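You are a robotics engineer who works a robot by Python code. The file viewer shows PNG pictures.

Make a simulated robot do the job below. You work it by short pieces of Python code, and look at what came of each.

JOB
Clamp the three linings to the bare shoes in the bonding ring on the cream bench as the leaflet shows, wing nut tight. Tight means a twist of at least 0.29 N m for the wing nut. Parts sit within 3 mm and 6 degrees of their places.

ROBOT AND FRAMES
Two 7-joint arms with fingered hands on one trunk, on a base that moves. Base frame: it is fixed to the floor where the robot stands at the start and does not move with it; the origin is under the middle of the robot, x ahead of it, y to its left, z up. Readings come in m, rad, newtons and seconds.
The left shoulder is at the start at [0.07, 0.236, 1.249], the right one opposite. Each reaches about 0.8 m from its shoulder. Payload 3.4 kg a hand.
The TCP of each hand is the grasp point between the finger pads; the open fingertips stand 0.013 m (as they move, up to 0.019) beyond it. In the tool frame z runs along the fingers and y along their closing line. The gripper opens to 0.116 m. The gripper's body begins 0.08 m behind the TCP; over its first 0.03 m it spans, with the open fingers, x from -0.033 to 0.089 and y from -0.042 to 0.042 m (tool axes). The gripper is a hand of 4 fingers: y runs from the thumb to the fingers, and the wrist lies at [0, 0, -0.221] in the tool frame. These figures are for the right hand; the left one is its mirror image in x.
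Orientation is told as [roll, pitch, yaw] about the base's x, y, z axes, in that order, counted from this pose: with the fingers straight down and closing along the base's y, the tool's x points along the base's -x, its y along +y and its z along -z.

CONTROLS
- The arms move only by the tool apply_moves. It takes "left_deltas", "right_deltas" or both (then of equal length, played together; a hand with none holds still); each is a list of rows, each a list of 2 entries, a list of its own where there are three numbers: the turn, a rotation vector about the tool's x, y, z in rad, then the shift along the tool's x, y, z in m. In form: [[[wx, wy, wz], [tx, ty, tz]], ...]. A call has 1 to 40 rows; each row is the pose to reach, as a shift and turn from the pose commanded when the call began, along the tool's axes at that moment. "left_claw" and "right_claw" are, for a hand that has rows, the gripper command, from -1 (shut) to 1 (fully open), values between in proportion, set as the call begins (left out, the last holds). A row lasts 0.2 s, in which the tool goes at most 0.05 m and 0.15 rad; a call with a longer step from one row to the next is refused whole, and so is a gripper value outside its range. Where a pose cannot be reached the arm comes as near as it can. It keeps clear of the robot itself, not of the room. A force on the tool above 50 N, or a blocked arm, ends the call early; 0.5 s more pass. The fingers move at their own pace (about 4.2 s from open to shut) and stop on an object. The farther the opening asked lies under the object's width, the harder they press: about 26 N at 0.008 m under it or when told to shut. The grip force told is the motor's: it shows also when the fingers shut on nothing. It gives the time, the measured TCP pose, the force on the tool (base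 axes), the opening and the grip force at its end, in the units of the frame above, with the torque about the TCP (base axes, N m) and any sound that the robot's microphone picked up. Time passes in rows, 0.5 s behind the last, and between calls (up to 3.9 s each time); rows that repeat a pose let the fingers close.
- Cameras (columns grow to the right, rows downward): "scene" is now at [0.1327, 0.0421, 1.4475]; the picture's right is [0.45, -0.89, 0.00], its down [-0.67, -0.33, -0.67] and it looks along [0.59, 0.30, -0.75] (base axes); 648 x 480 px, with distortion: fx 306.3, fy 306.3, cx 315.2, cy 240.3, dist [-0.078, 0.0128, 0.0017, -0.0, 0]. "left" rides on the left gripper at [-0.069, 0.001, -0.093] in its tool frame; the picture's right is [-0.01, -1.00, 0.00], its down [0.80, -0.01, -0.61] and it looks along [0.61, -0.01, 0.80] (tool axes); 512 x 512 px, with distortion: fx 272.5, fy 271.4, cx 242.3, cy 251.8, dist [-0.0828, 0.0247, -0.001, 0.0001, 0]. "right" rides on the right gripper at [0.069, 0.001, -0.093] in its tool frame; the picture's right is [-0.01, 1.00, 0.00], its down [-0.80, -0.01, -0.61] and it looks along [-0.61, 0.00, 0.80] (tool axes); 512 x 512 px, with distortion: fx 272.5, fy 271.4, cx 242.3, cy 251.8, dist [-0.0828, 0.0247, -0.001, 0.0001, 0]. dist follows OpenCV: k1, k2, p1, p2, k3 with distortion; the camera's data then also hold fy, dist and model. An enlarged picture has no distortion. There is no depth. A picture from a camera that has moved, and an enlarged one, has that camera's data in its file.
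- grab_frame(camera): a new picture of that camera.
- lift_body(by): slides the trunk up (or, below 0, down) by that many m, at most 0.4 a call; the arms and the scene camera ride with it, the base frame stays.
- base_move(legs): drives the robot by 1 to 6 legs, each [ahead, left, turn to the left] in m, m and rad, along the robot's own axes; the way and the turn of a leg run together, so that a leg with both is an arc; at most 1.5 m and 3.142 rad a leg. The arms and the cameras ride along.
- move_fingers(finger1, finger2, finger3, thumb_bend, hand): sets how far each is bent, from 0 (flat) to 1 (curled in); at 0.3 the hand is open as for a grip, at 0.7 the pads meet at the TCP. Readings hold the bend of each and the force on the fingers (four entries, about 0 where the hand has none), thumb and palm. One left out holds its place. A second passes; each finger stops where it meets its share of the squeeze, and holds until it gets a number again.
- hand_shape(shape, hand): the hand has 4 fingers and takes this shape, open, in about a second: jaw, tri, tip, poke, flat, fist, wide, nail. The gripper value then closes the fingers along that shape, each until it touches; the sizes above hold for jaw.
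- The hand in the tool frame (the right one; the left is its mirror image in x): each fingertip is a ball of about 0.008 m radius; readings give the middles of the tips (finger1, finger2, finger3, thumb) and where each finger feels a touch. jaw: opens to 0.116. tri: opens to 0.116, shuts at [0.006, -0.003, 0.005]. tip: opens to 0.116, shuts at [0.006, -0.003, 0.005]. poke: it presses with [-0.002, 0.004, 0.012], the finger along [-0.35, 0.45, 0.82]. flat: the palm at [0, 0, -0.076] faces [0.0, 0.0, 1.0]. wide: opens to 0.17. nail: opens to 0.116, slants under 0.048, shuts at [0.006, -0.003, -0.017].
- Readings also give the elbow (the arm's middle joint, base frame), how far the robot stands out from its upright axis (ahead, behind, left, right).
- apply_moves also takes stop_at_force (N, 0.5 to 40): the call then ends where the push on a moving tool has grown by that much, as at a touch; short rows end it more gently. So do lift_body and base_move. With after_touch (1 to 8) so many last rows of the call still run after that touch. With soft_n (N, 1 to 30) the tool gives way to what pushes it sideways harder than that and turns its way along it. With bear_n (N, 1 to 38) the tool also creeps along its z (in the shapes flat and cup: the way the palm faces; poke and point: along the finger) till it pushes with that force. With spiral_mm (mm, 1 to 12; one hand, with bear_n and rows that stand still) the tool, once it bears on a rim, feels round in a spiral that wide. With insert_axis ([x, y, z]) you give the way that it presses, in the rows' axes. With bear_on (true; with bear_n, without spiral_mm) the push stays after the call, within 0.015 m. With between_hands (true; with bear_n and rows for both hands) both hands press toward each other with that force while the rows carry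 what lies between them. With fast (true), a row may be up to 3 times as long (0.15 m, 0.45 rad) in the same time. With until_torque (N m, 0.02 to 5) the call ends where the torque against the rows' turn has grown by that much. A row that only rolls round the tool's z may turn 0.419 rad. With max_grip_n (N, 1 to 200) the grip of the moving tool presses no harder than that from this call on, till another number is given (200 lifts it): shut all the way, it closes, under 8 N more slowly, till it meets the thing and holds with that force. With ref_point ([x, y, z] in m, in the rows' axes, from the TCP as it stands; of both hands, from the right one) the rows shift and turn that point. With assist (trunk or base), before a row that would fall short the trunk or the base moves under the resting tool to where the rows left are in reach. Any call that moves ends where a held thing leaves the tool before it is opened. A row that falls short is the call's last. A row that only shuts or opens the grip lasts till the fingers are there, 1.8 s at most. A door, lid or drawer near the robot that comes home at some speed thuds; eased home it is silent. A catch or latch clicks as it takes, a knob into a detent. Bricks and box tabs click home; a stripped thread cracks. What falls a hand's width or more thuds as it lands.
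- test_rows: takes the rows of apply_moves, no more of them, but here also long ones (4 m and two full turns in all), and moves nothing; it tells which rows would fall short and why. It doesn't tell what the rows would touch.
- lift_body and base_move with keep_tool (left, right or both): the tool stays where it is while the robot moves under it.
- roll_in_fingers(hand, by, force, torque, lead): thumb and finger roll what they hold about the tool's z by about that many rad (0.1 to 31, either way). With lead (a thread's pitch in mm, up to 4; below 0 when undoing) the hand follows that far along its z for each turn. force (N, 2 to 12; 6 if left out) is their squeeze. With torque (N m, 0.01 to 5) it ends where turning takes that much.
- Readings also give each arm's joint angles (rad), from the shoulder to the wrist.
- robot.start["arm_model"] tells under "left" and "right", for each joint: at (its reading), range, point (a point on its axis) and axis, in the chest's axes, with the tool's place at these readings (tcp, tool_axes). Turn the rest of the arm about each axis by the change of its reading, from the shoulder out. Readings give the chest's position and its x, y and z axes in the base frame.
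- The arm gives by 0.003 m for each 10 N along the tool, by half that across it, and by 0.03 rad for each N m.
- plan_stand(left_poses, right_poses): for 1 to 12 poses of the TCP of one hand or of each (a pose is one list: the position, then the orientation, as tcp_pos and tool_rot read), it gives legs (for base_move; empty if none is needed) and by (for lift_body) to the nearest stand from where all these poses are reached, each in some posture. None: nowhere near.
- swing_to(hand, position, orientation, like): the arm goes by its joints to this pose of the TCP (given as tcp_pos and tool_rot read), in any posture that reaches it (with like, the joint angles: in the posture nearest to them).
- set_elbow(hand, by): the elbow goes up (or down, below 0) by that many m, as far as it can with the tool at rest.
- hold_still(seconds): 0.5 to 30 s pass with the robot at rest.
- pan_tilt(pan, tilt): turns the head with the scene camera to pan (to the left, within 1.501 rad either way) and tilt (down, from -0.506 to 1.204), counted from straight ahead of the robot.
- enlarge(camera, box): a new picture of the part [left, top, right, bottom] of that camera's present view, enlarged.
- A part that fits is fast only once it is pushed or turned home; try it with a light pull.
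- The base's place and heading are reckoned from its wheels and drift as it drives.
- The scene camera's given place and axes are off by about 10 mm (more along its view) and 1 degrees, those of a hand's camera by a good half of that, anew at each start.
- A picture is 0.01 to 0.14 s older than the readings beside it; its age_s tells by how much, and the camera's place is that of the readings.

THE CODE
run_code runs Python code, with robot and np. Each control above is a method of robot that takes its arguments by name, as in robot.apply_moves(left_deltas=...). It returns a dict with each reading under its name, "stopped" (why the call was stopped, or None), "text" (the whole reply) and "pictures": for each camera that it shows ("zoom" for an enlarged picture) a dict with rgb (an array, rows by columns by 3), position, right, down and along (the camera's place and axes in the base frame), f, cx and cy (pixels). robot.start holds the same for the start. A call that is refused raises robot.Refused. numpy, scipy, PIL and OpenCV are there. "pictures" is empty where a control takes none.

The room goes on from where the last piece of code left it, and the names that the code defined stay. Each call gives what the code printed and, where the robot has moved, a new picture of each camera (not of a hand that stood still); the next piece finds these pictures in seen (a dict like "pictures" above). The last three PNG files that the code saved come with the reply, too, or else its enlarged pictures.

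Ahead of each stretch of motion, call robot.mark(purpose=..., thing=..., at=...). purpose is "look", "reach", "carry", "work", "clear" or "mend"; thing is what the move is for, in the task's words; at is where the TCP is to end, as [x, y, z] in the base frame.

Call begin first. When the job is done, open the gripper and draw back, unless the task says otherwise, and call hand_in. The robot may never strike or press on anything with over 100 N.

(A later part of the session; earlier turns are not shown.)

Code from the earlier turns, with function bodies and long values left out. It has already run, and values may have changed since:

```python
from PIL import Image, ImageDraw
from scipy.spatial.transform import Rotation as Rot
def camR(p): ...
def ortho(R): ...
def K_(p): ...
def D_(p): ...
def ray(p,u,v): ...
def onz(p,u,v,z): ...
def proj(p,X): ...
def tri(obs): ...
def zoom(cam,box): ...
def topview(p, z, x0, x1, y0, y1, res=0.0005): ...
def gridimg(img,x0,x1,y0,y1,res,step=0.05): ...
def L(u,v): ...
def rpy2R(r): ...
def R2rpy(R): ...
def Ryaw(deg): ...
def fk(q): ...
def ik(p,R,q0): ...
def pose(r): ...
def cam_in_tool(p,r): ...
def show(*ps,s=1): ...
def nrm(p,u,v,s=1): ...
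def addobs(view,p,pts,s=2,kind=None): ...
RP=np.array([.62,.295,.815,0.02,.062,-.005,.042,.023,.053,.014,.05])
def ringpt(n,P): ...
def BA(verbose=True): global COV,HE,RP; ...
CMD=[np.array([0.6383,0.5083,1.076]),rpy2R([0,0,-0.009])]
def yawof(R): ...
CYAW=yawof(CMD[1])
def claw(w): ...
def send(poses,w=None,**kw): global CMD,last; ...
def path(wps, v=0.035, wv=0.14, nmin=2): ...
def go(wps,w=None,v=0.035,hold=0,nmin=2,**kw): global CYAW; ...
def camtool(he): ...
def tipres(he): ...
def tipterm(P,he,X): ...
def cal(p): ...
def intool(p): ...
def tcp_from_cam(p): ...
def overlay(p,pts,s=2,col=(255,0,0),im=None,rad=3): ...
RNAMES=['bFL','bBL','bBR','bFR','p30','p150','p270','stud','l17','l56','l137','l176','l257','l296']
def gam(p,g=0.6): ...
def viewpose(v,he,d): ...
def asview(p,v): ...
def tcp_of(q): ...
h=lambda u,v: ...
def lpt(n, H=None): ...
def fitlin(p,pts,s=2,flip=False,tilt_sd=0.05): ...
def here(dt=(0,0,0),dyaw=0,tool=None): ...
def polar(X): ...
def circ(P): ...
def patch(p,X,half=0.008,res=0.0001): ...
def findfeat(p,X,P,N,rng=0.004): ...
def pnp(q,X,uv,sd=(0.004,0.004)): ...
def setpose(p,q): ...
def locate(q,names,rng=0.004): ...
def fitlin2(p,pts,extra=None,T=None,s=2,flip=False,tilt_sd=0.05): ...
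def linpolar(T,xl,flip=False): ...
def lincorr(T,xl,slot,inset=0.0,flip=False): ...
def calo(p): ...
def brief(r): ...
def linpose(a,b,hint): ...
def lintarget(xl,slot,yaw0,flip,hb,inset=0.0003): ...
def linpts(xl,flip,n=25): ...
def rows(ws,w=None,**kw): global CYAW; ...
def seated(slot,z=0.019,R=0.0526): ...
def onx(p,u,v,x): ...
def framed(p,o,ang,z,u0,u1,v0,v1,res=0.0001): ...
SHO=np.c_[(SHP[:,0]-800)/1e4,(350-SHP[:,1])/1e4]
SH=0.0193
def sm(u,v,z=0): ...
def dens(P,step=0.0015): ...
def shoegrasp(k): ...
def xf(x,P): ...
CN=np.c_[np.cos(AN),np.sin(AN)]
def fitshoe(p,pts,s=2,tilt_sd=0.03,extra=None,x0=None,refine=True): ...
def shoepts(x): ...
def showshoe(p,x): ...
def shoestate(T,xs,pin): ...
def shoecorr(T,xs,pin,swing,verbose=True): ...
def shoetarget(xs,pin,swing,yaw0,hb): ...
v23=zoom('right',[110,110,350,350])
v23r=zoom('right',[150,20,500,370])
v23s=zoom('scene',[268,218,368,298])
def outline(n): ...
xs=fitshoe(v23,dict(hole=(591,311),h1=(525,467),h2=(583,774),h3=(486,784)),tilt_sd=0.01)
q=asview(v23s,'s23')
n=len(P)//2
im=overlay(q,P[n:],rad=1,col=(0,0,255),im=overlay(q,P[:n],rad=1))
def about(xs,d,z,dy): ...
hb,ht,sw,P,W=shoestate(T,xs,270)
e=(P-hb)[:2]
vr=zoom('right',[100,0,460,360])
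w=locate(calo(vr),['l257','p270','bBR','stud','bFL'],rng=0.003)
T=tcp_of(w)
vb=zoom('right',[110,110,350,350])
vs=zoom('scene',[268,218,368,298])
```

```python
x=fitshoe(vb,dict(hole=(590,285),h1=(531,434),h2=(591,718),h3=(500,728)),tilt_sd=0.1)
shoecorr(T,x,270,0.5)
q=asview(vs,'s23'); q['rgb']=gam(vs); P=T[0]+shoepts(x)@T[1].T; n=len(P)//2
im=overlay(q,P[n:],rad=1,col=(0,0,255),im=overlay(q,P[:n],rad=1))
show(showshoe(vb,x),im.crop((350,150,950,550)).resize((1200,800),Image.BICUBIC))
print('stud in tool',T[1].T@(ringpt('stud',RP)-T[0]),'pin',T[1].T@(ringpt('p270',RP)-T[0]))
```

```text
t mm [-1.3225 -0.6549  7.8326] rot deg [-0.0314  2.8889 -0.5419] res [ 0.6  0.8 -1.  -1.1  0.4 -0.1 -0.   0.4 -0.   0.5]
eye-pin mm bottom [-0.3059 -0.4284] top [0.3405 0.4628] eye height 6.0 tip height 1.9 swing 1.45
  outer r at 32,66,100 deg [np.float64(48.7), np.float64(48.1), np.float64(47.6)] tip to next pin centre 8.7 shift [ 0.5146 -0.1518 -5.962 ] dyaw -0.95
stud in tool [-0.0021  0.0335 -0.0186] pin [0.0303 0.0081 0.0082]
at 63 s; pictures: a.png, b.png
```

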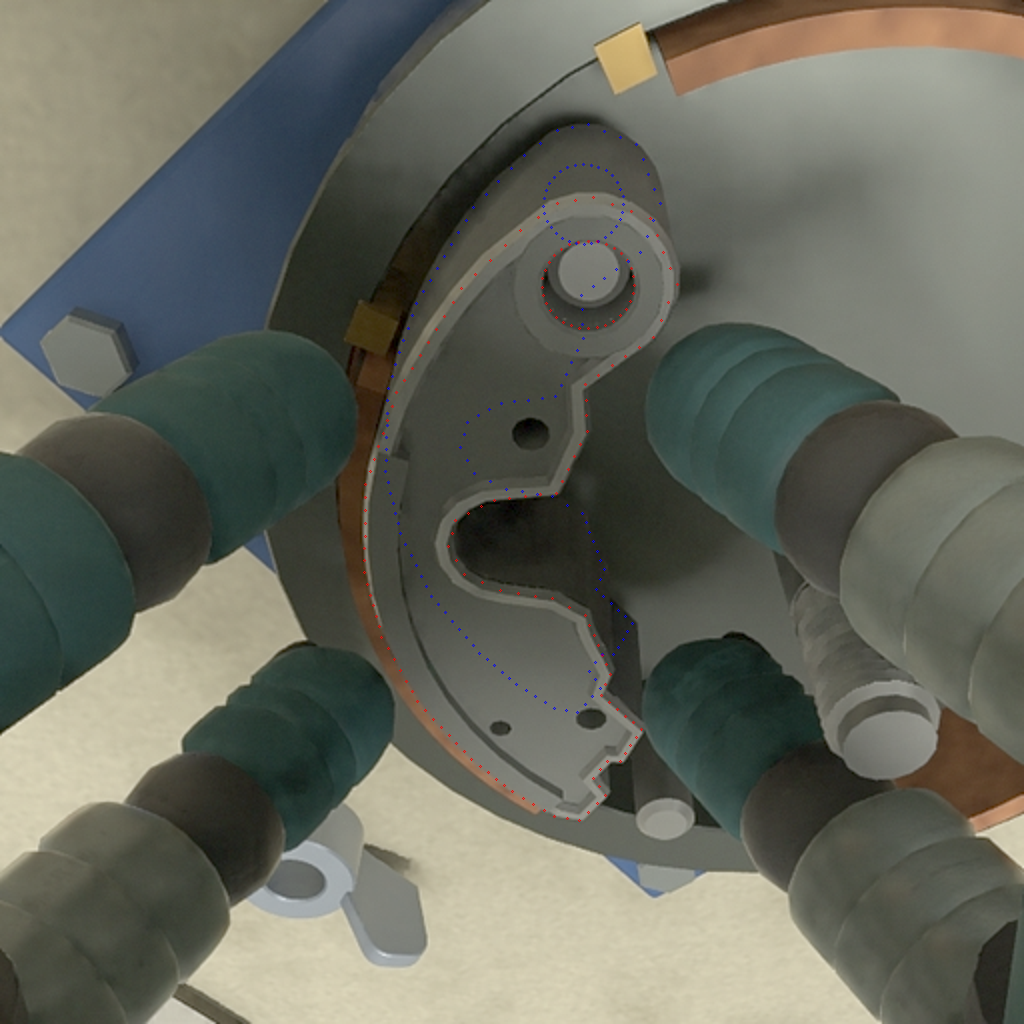

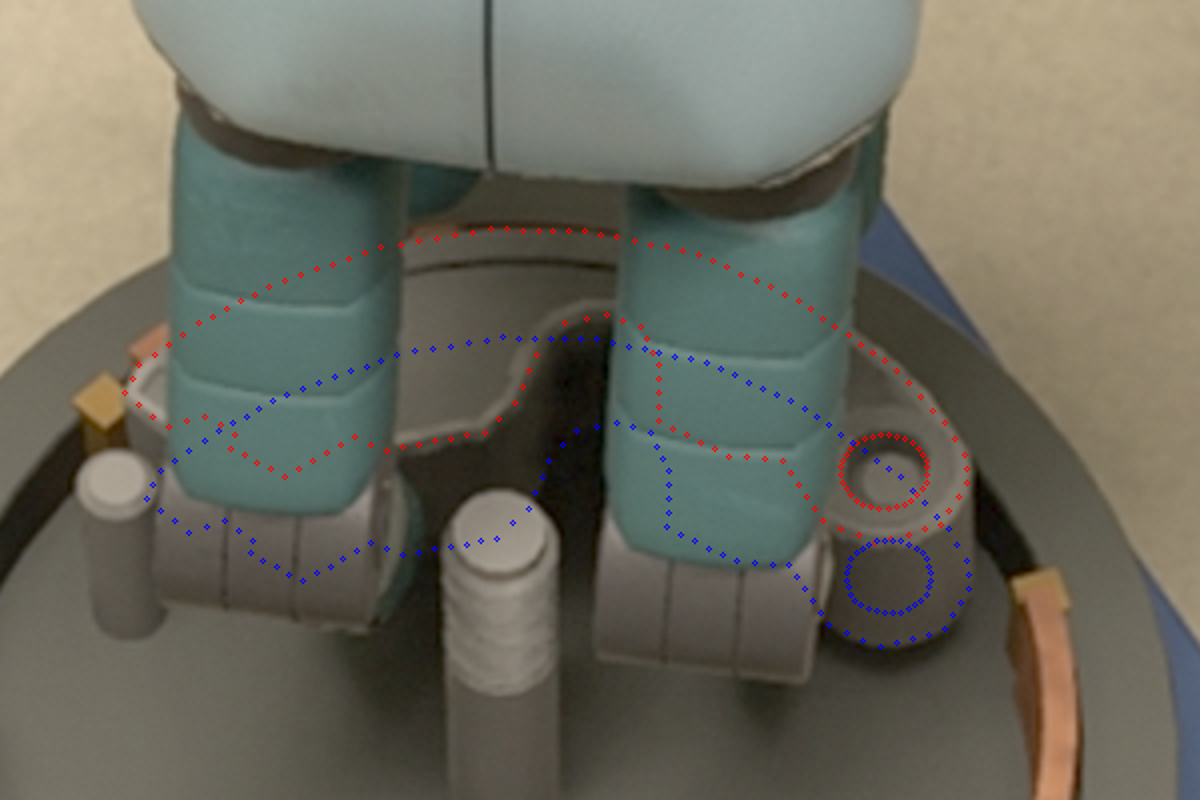

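```python
def presshome(T,pin,thing,tipy,rise,force=8):
    pt=T[1].T@(ringpt('p%d'%pin,RP)-T[0]); sh=np.array([pt[0]-0.0095-0.019,pt[1]-0.0045-tipy,0])
    zend=(T[0][2]-RP[2])-(0.0165+0.0125)
    robot.mark(purpose='work',thing='press %s home on its pin'%thing,at=here(tool=sh+[0,0,zend])[:3])
    ws=[here(tool=sh*f+[0,0,z]) for f,z in [(0.03,-rise*.55),(0.25,-rise),(0.7,-rise-0.0005),(1,-rise)]]
    rows(ws); n=int(np.ceil((rise+zend)/0.002))
    return rows([here(tool=[0,0,(rise+zend)*(k+1)/n]) for k in range(n)],stop_at_force=force)
r=presshome(T,270,'first shoe',0.0215,0.009)
vr=zoom('right',[130,0,500,370]); w=locate(calo(vr),['l257','p270','bBR','bFL'],rng=0.003)
T=tcp_of(w); print(polar(T[0]))
vb=zoom('right',[140,100,380,340]); vs=zoom('scene',[268,218,368,298])
show(gam(vb),gam(vs),s=2)
```

```text
t 64.4 stop None pos [0.6501, 0.2639, 0.8612] rot [0.001, 0.008, 0.965] F [-0.5, -0.5, 0.1] T [0.0, 0.02, -0.01] open 0.0278 grip 0.0 ff [0.1, 0.0, 0.1, 0.1, 0.0, 0.0]
   tips [[0.0188, 0.0224, 0.0051], [-0.0194, 0.0221, 0.0053], [-0.0183, -0.0223, 0.0051], [0.0189, -0.0221, 0.0034]] q7 -1.627
   meas-cmd mm [ 0.3131  1.2741 -0.3153] mrad [-6.0053  5.3792  0.6077]
CMD reset
t 66.4 stop stopped in row 6 (right hand): the force on the tool changed by as much as was asked; the commanded pose now lies on the row's line, as far along as the tool got pos [0.6492, 0.2648, 0.853] rot [0.004, 0.003, 0.965] F [-0.5, 0.4, 0.9] T [0.04, -0.03, -0.01] open 0.0291 grip 0.1 ff [0.0, 1.0, 0.0, 0.1, 0.1, 0.0]
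   tips [[0.0195, 0.022, 0.0035], [-0.0191, 0.0227, 0.0042], [-0.0183, -0.0223, 0.0051], [0.0189, -0.0221, 0.0034]] q7 -1.634
    {'right_touch': [None, [-0.0202, 0.0236, 0.0135], None, None]}
   meas-cmd mm [0. 0. 0.] mrad [-0.1869  4.9965  0.6057]
{'l257': (1.25, [0.1, -0.1]), 'p270': (0.86, [-0.1, -0.4]), 'bBR': (0.36, [0.1, 1.1]), 'bFL': (0.61, [-0.1, 0.1])}
[[ 50.9786 318.4331  33.9081]]
at 66 s; pictures: scene, right, a.png, b.png
```

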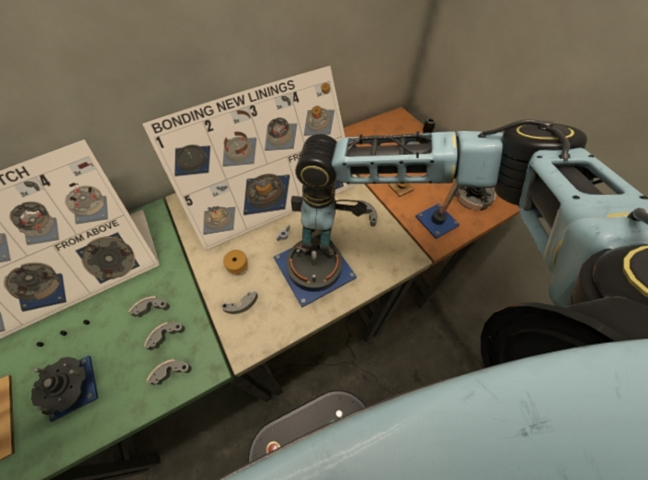

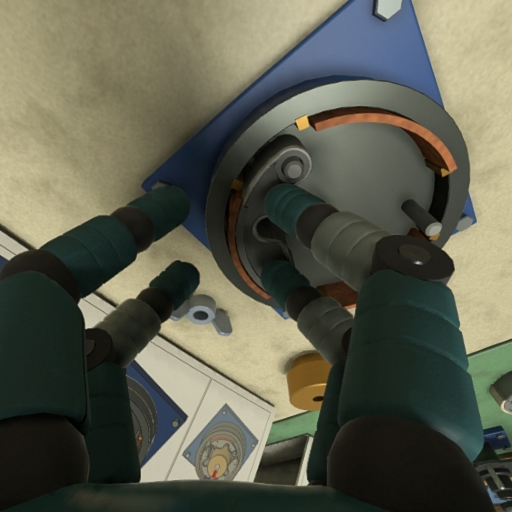

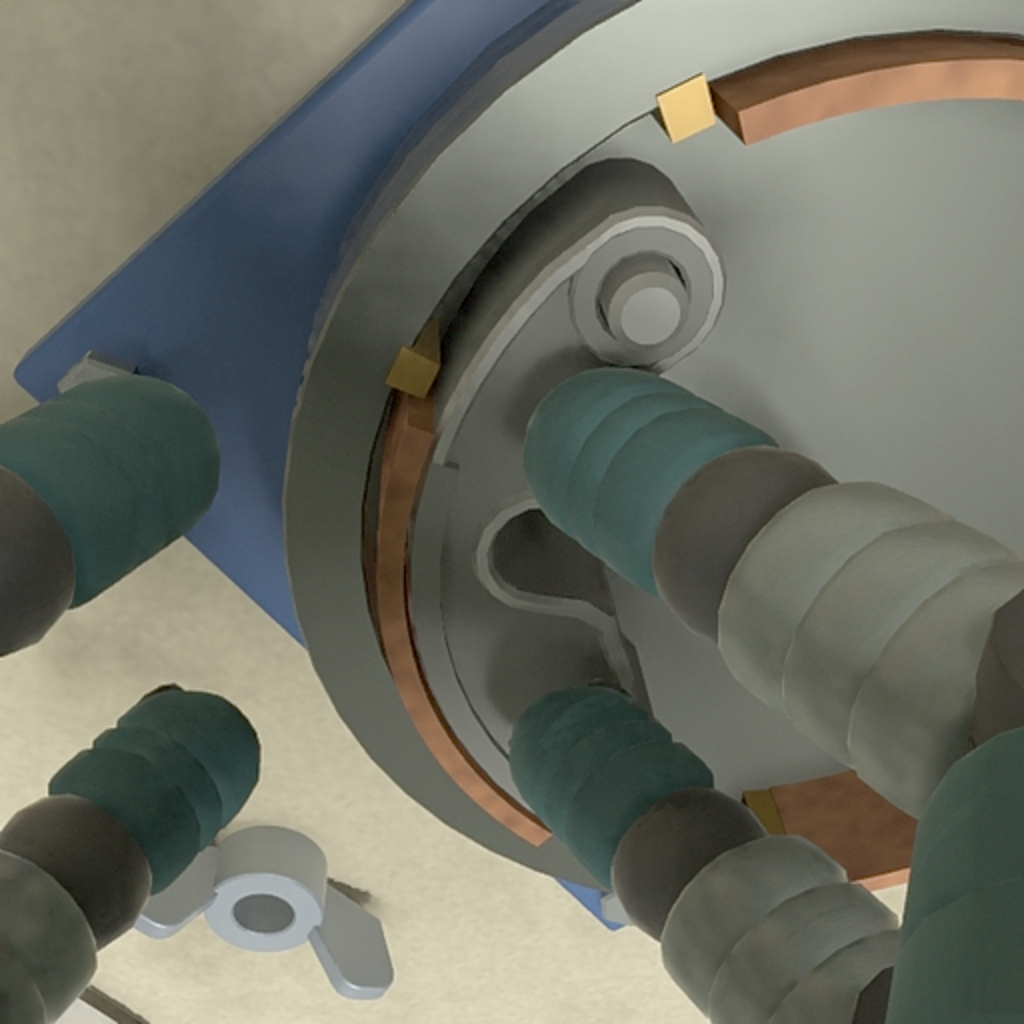

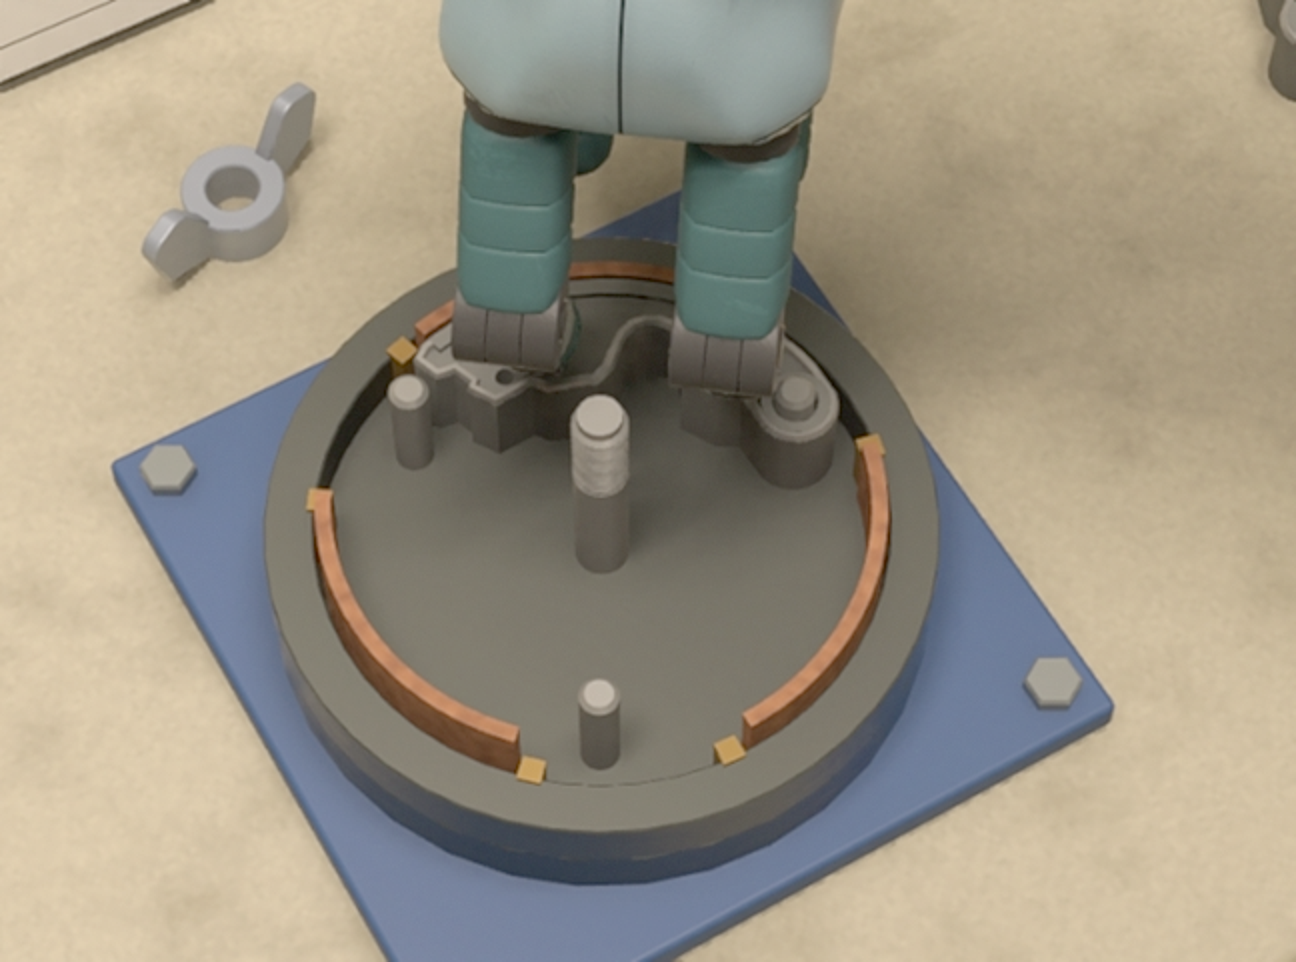

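```python
def sceneview(vs,names):
    return locate(asview(vs,'s23'),names,rng=0.002)
qs=sceneview(vs,['bBL','bFR','p150','p30','stud','l176','l137'])
def swing_from(q,uv,pin,feat=(-.0546,0),z=0.018):
    X=onz(q,*h(*uv),RP[2]+z); P=ringpt('p%d'%pin,RP); e=P-X
    a=np.degrees(np.arctan2(e[1],e[0])-np.arctan2(-feat[1],-feat[0])-RP[3])
    print('swing %.2f dist %.1f (model %.1f) to next pin %.1f'%((a-(pin-38.85)+180)%360-180,np.linalg.norm(e[:2])*1e3,np.hypot(*feat)*1e3,np.linalg.norm((X-ringpt('p%d'%((pin+120)%360),RP))[:2])*1e3))
swing_from(qs,(504,377),270); swing_from(qs,(494,400),270,(-.0553,-.006),0.0193); swing_from(qs,(430,372),270,(-.067,-.0018),0.0193)
def shoeworld(pin,swing,z=SH):
    a=np.radians(pin-38.85+swing)+RP[3]; Rz=np.array([[np.cos(a),-np.sin(a)],[np.sin(a),np.cos(a)]]); P=dens(SHO)@Rz.T+ringpt('p%d'%pin,RP)[:2]; return np.c_[P,np.full(len(P),RP[2]+z)]
qs['rgb']=gam(vs); q=setpose(vb,w); q['rgb']=gam(vb)
im=overlay(qs,np.vstack([shoeworld(270,1.5),shoeworld(30,1),shoeworld(150,1)]),rad=1)
im=overlay(qs,np.vstack([seated(a,R=0.05) for a in(96.5,216.5,336.5)]),rad=1,col=(0,0,255),im=im)
show(overlay(q,np.vstack([shoeworld(270,1.5),seated(216.5,R=0.05)]),rad=1),im.crop((280,230,940,820)).resize((1320,1180),Image.BICUBIC))
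```

```text
{'bBL': (0.67, [-0.1, -0.0]), 'bFR': (0.7, [0.2, 0.2]), 'p150': (0.81, [0.1, -0.2]), 'p30': (0.69, [0.2, -0.0]), 'stud': (0.69, [-0.6, 0.5]), 'l176': (0.87, [0.1, -0.1]), 'l137': (0.93, [0.0, -0.2])}
swing 2.90 dist 54.4 (model 54.6) to next pin 18.3
swing 2.76 dist 55.8 (model 55.6) to next pin 15.8
swing 2.33 dist 68.2 (model 67.0) to next pin 7.0
at 66 s; pictures: a.png, b.png
```

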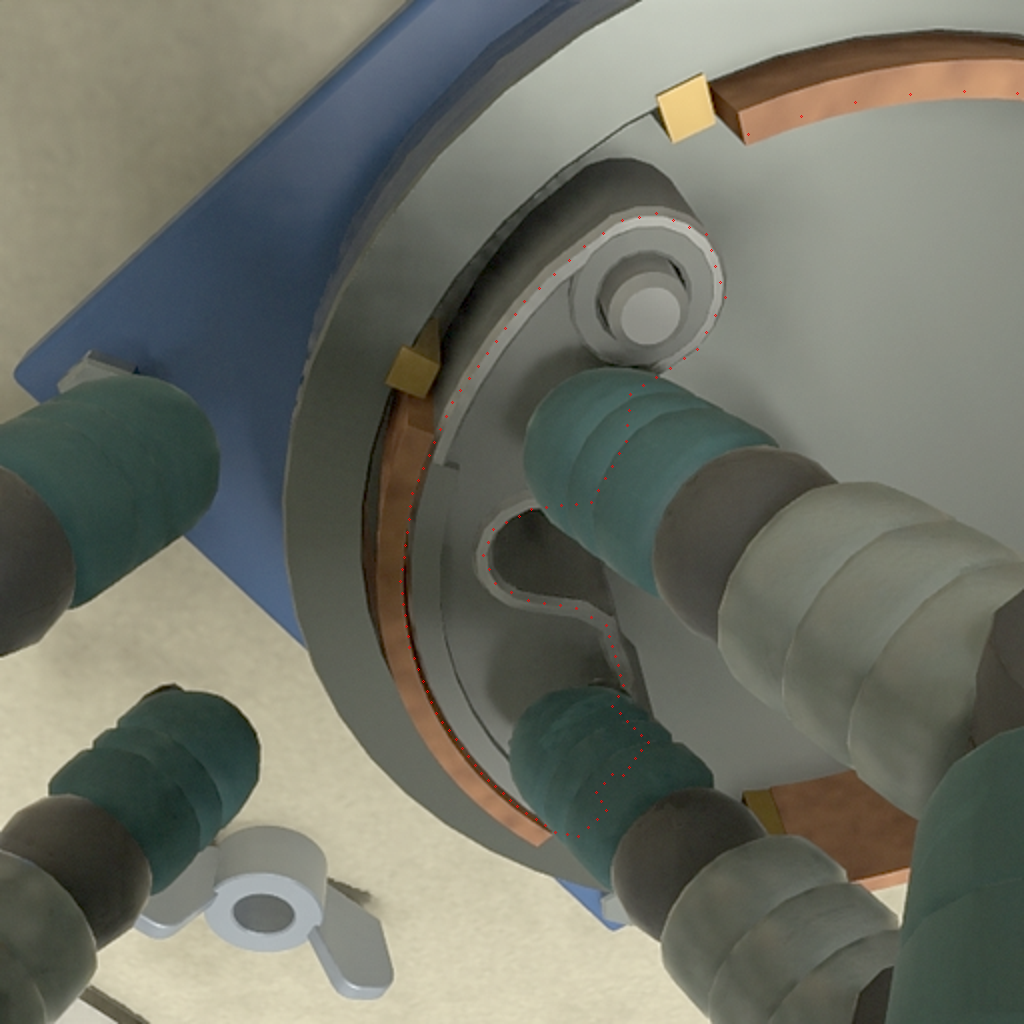

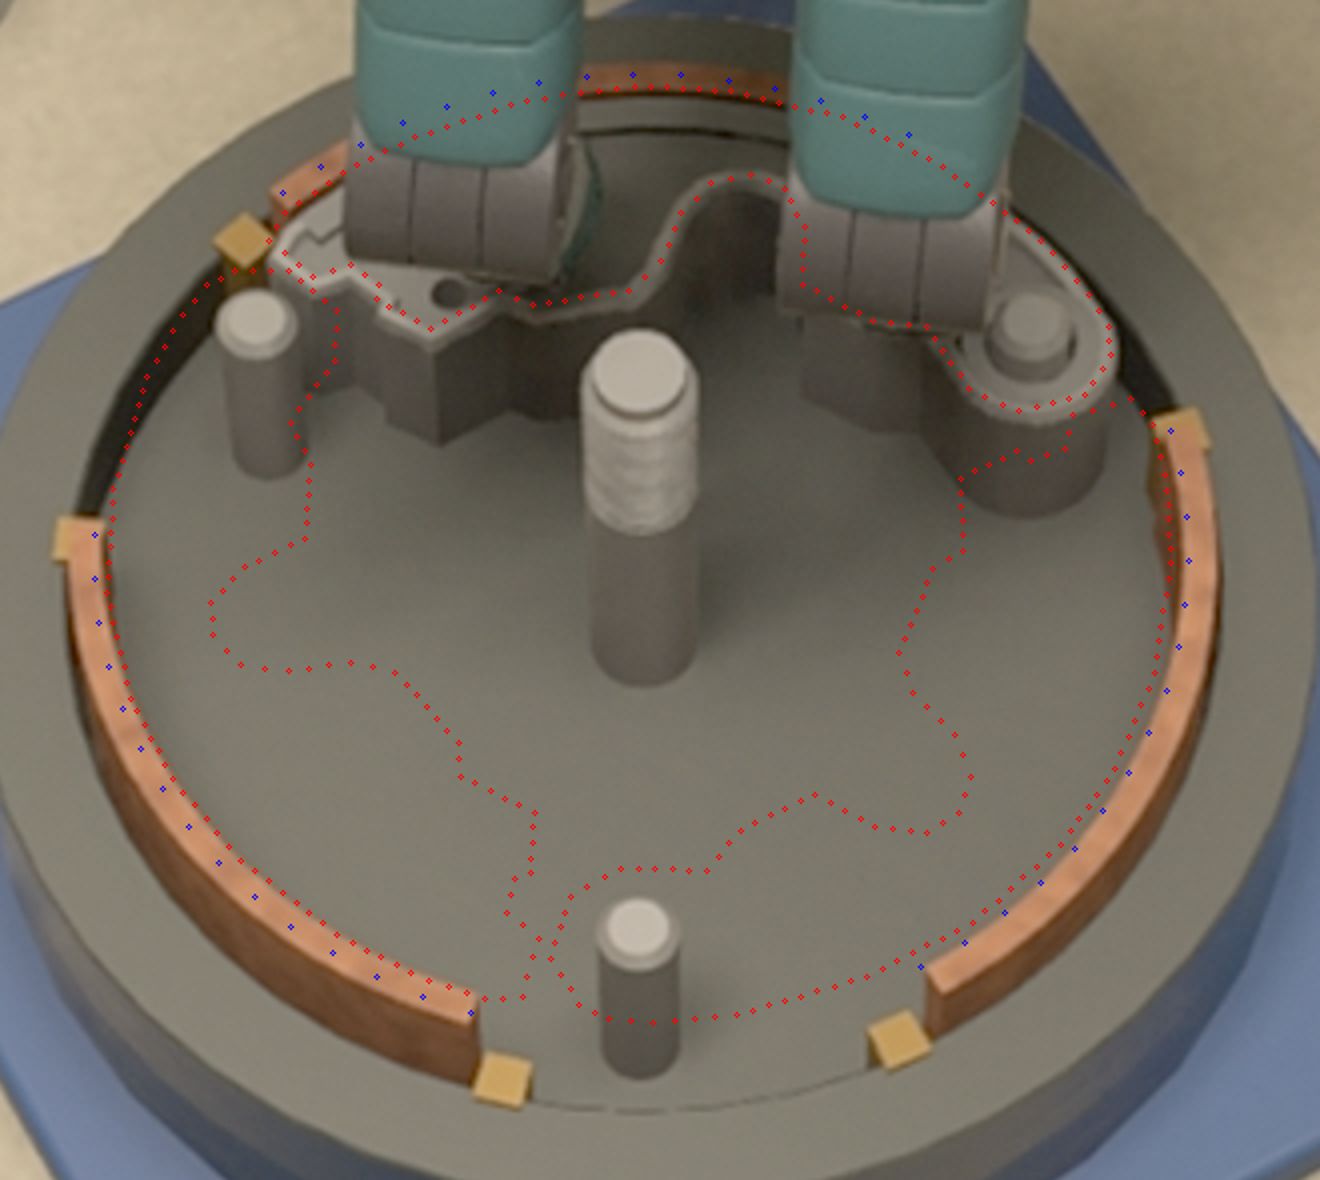

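```python
robot.mark(purpose='work',thing='slide first shoe out against its lining',at=here(tool=[0,-0.005,0])[:3])
r=rows([here(tool=[0,-a,z]) for a,z in [(0,0.0012),(0.001,0.0015),(0.0025,0.0015),(0.004,0.0015),(0.005,0.0015)]],bear_n=4)
vr=zoom('right',[130,0,500,370]); w=locate(calo(vr),['l257','p270','l296','p150','bFL'],rng=0.003)
T=tcp_of(w); print(polar(T[0]))
vb=zoom('right',[140,100,380,340]); vs=zoom('scene',[268,218,368,298])
qs=sceneview(vs,['bBL','bFR','p150','p30','stud','l176','l137'])
qs['rgb']=gam(vs); q=setpose(vb,w); q['rgb']=gam(vb)
im=overlay(qs,np.vstack([shoeworld(270,0)]),rad=1)
show(overlay(q,np.vstack([shoeworld(270,0)]),rad=1),im)
```

```text
CMD reset
t 68.0 stop None pos [0.653, 0.2618, 0.8533] rot [0.006, 0.0, 0.963] F [-0.9, 1.0, 4.2] T [0.18, 0.03, 0.03] open 0.0292 grip 0.1 ff [0.0, 4.0, 0.1, 0.0, 0.0, 0.0]
   tips [[0.0195, 0.022, 0.0035], [-0.0189, 0.0241, 0.0043], [-0.0183, -0.0223, 0.0051], [0.0189, -0.0221, 0.0034]] q7 -1.653
    {'right_touch': [None, [-0.0192, 0.0272, 0.0138], None, None]}
   meas-cmd mm [0. 0. 0.] mrad [ 3.4229  4.9278 -1.3883]
{'l257': (1.25, [0.0, 0.1]), 'p270': (0.87, [-0.0, -0.1]), 'l296': (0.87, [-0.0, 0.1]), 'p150': (0.75, [-0.0, -0.1]), 'bFL': (0.58, [0.1, 0.1])}
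[[ 54.8071 318.6255  34.0584]]
{'bBL': (0.68, [-0.1, -0.1]), 'bFR': (0.69, [0.2, 0.1]), 'p150': (0.82, [-0.1, -0.0]), 'p30': (0.7, [-0.1, 0.1]), 'stud': (0.67, [0.0, 0.6]), 'l176': (0.87, [0.1, -0.3]), 'l137': (0.92, [0.1, -0.1])}
at 68 s; pictures: scene, right, a.png, b.png
```

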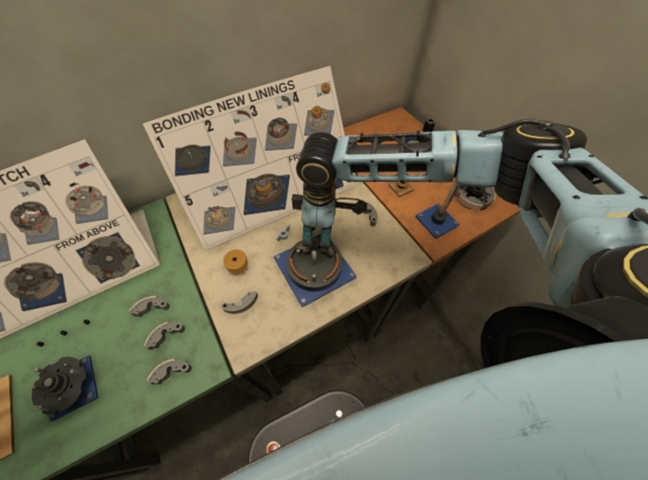

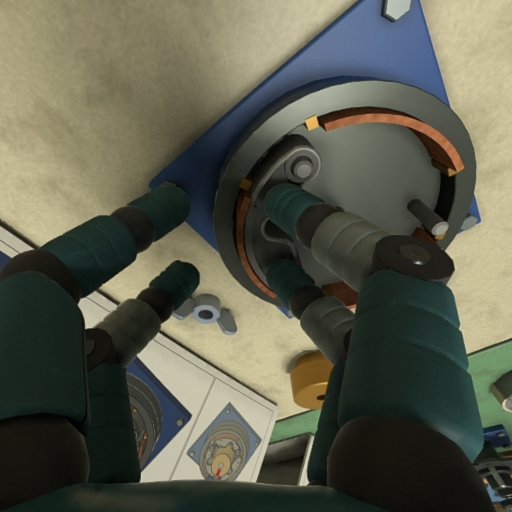

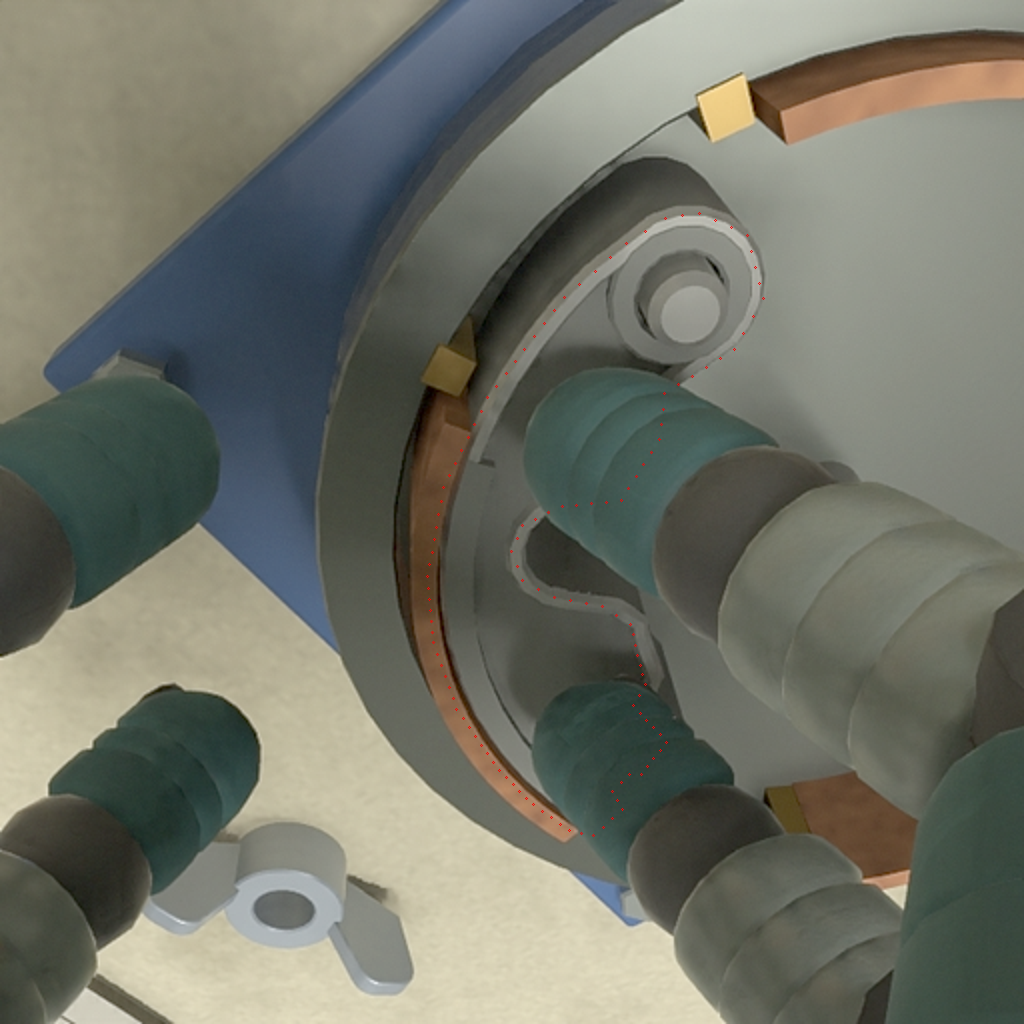

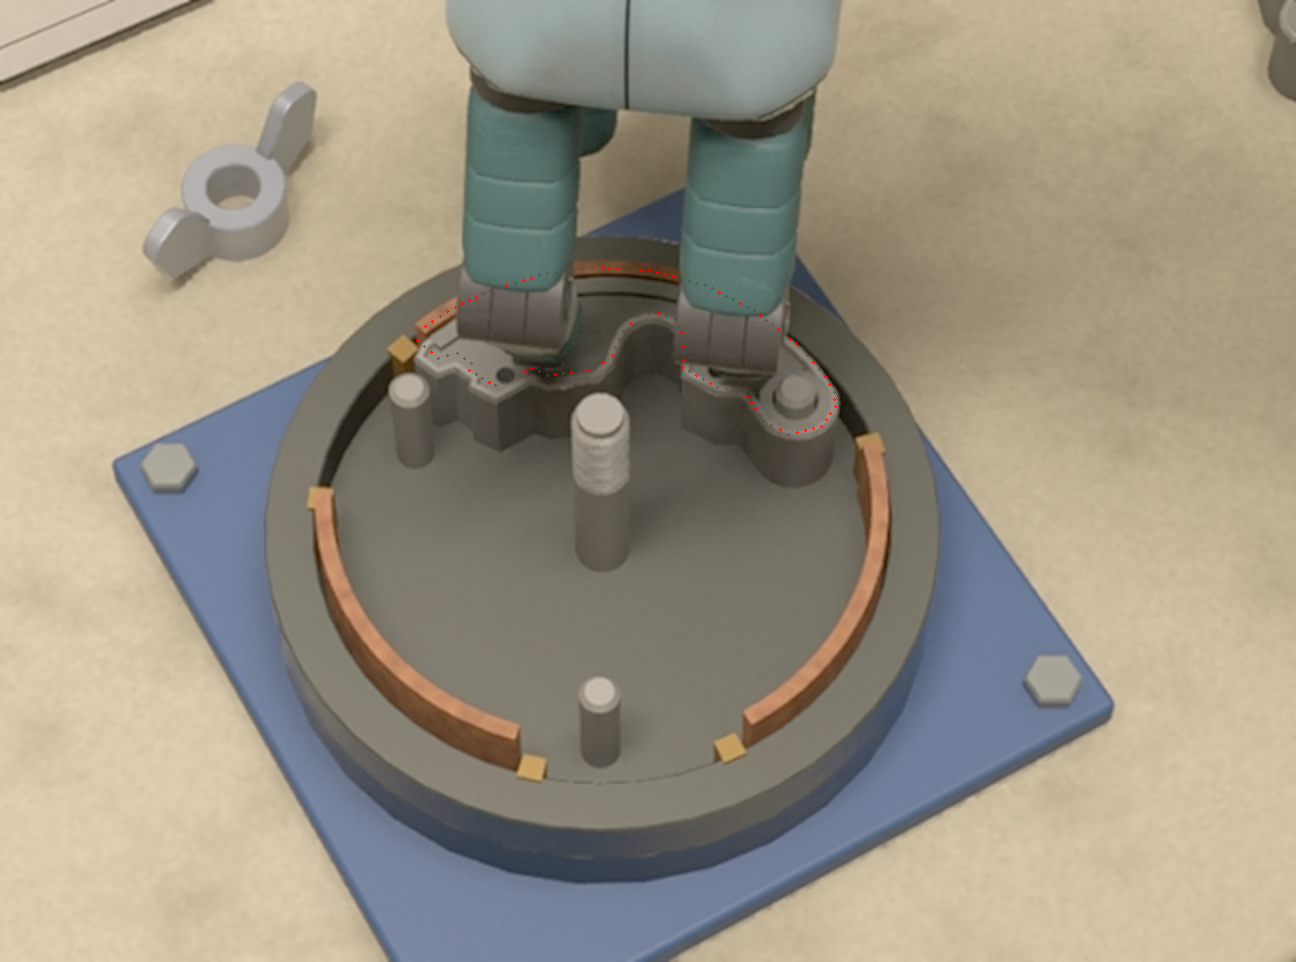

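```python
def pushout(T,pin,thing):
    off=CMD[0]-T[0]; tg=shoetarget(np.zeros(6),pin,-3.0,CYAW,0); Rt=Ryaw(tg[3])
    P=lambda y,hh:list(np.r_[(np.array(tg[:3])+Rt@[0,y,0])[:2],RP[2]+hh]+off)+[tg[3]]
    robot.mark(purpose='work',thing='push %s out against its lining'%thing,at=P(-0.012,0.0195)[:3])
    a=here([0,0,0.003]); b=P(-0.0035,0.037)
    go([list((np.array(a)*0.8+np.array(b)*0.2)),b,P(-0.0035,0.0195)],w=0.046,v=0.006)
    return rows([P(y,0.0195) for y in (-0.0055,-0.0075,-0.009,-0.0105,-0.012,-0.013)],stop_at_force=4)
r=pushout(T,270,'first shoe')
vr=zoom('right',[110,0,480,370]); w=locate(calo(vr),['l257','p270','l296','stud','bFL'],rng=0.003)
T=tcp_of(w); print(polar(T[0]))
vb=zoom('right',[120,110,380,370]); vs=zoom('scene',[268,218,368,298])
q=setpose(vb,w); q['rgb']=gam(vb)
show(overlay(q,np.vstack([shoeworld(270,0)]),rad=1),gam(vs))
```

```text
t 70.0 stop None pos [0.6418, 0.27, 0.8383] rot [0.0, 0.004, 0.897] F [-0.6, -0.3, 0.2] T [0.0, -0.02, 0.01] open 0.0463 grip 0.1 ff [0.0, 0.1, 0.0, 0.1, 0.0, 0.1]
   tips [[0.0189, 0.0303, 0.0043], [-0.0184, 0.0329, 0.0037], [-0.0192, -0.0305, 0.0047], [0.0188, -0.031, 0.0037]] q7 -1.543
   meas-cmd mm [ 0.4614 -0.8059 -0.4416] mrad [-3.1257  2.4959  0.0686]
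t 71.8 stop None pos [0.6486, 0.265, 0.8388] rot [0.001, 0.003, 0.902] F [-3.2, 0.8, 1.1] T [0.02, 0.05, 0.02] open 0.0469 grip 0.2 ff [0.8, 3.3, 0.0, 0.0, 0.0, 0.1]
   tips [[0.0181, 0.0317, 0.0036], [-0.019, 0.0336, 0.0038], [-0.0192, -0.0305, 0.0047], [0.0188, -0.031, 0.0037]] q7 -1.574
    {'right_touch': [[0.0225, 0.0259, 0.0043], [-0.0204, 0.0283, 0.0055], None, None]}
   meas-cmd mm [-0.1621  0.1222  0.0584] mrad [-1.727   2.6491  5.0671]
{'l257': (1.26, [0.1, -0.3]), 'p270': (0.73, [-0.0, -0.1]), 'l296': (0.46, [0.4, 0.3]), 'stud': (0.25, [-0.3, 2.6]), 'bFL': (0.22, [-0.1, -0.5])}
[[ 49.0398 318.5222  17.3837]]
at 72 s; pictures: scene, right, a.png, b.png
```

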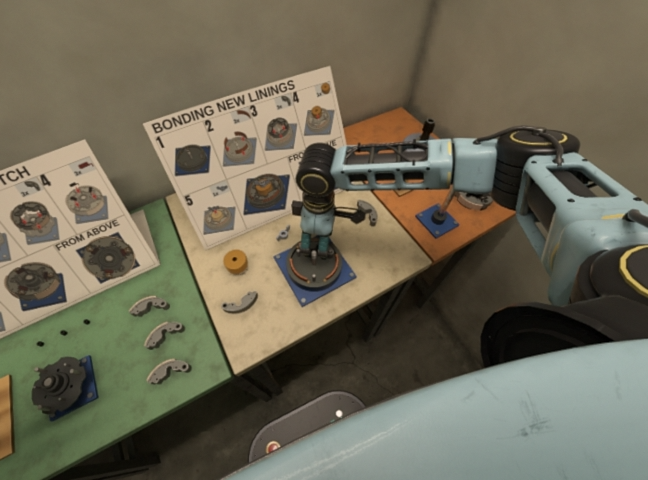

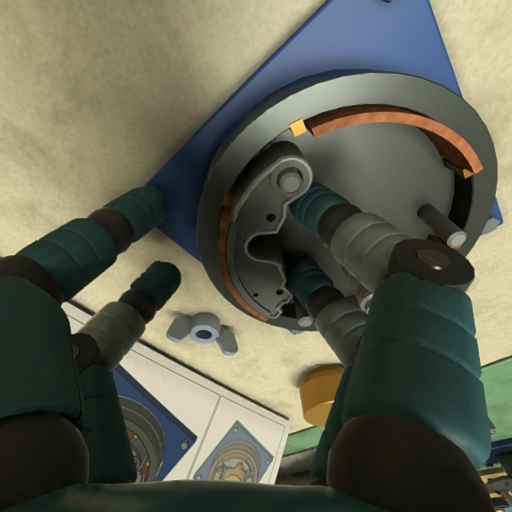

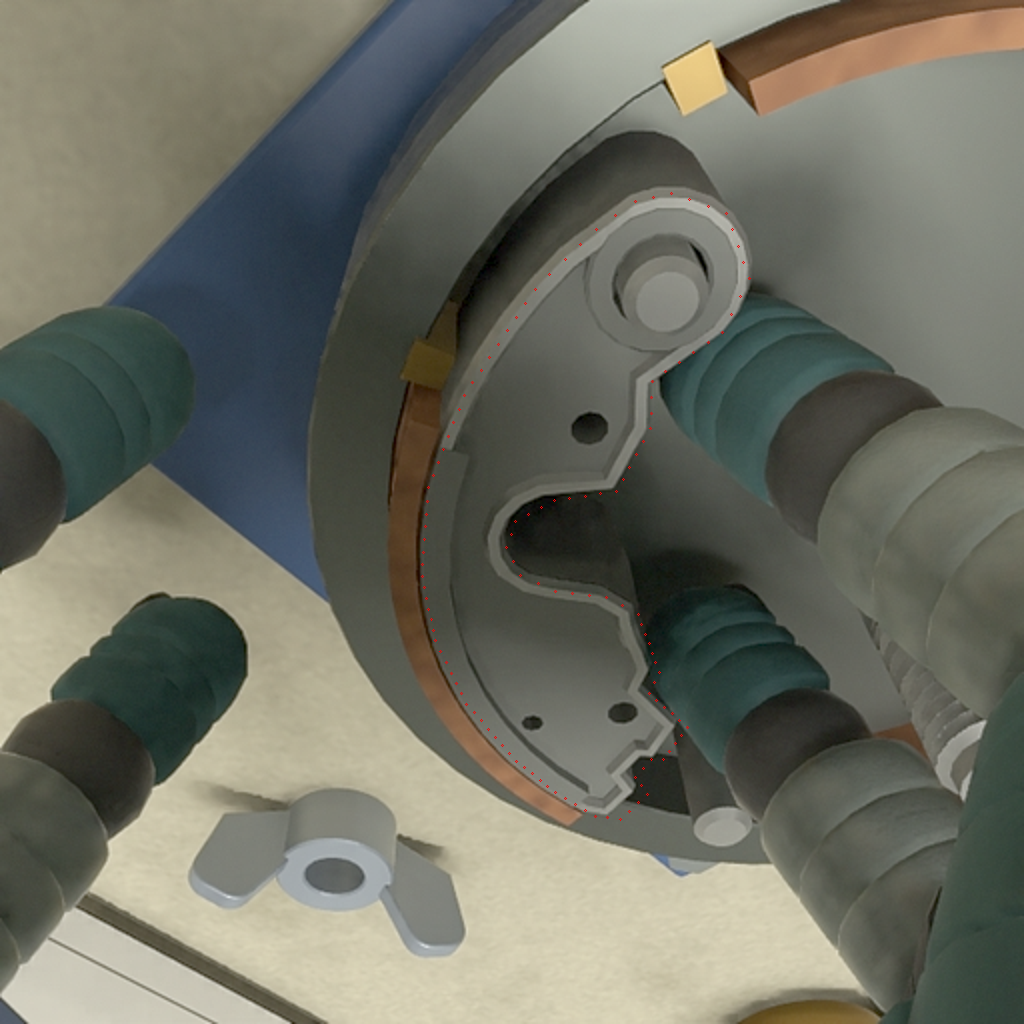

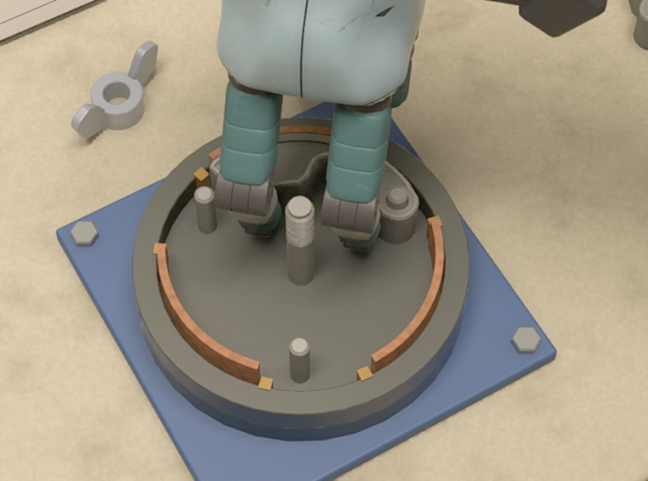

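```python
g,ya=shoegrasp('B')
robot.mark(purpose='reach',thing='second shoe',at=[g[0],g[1],0.819])
a=here(tool=[0,0.004,0])
W1=[here(tool=[0,0.003,0]),here(tool=[0,0.0045,-0.006]),here(tool=[0,0.0045,-0.02])]
def go2(pre,wps,w=None,v=0.03,hold=1,**kw):
    global CMD,CYAW
    c,y=CMD,CYAW; CMD=[np.array(pre[-1][:3]),c[1]]; CYAW=pre[-1][3]
    W=[list(q) for q in path(wps,v=v)]; CMD,CYAW=c,y
    return rows(pre+W+[W[-1]]*hold,w,**kw)
r=go2(W1,[[0.662,0.245,0.882,46],[0.684,0.125,0.878,ya+4],[g[0]-0.001,g[1]+0.001,0.853,ya]],w=0.04)
v30=zoom('right',[110,80,350,320]); vs=zoom('scene',[268,218,368,298]); show(gam(v30),gam(vs),s=2)
```

```text
t 75.3 stop None pos [0.6855, 0.1013, 0.8517] rot [-0.002, -0.004, 0.067] F [0.6, -0.2, -0.1] T [0.01, 0.02, -0.01] open 0.0401 grip 0.0 ff [0.1, 0.1, 0.1, 0.0, 0.0, 0.0]
   tips [[0.019, 0.0278, 0.0051], [-0.0188, 0.0281, 0.005], [-0.0187, -0.0278, 0.0054], [0.0191, -0.0276, 0.0051]] q7 -1.232
   meas-cmd mm [-0.213  -0.7707 -1.3   ] mrad [-1.7293 -4.1243  0.7528]
at 75 s; pictures: scene, right, a.png, b.png
```

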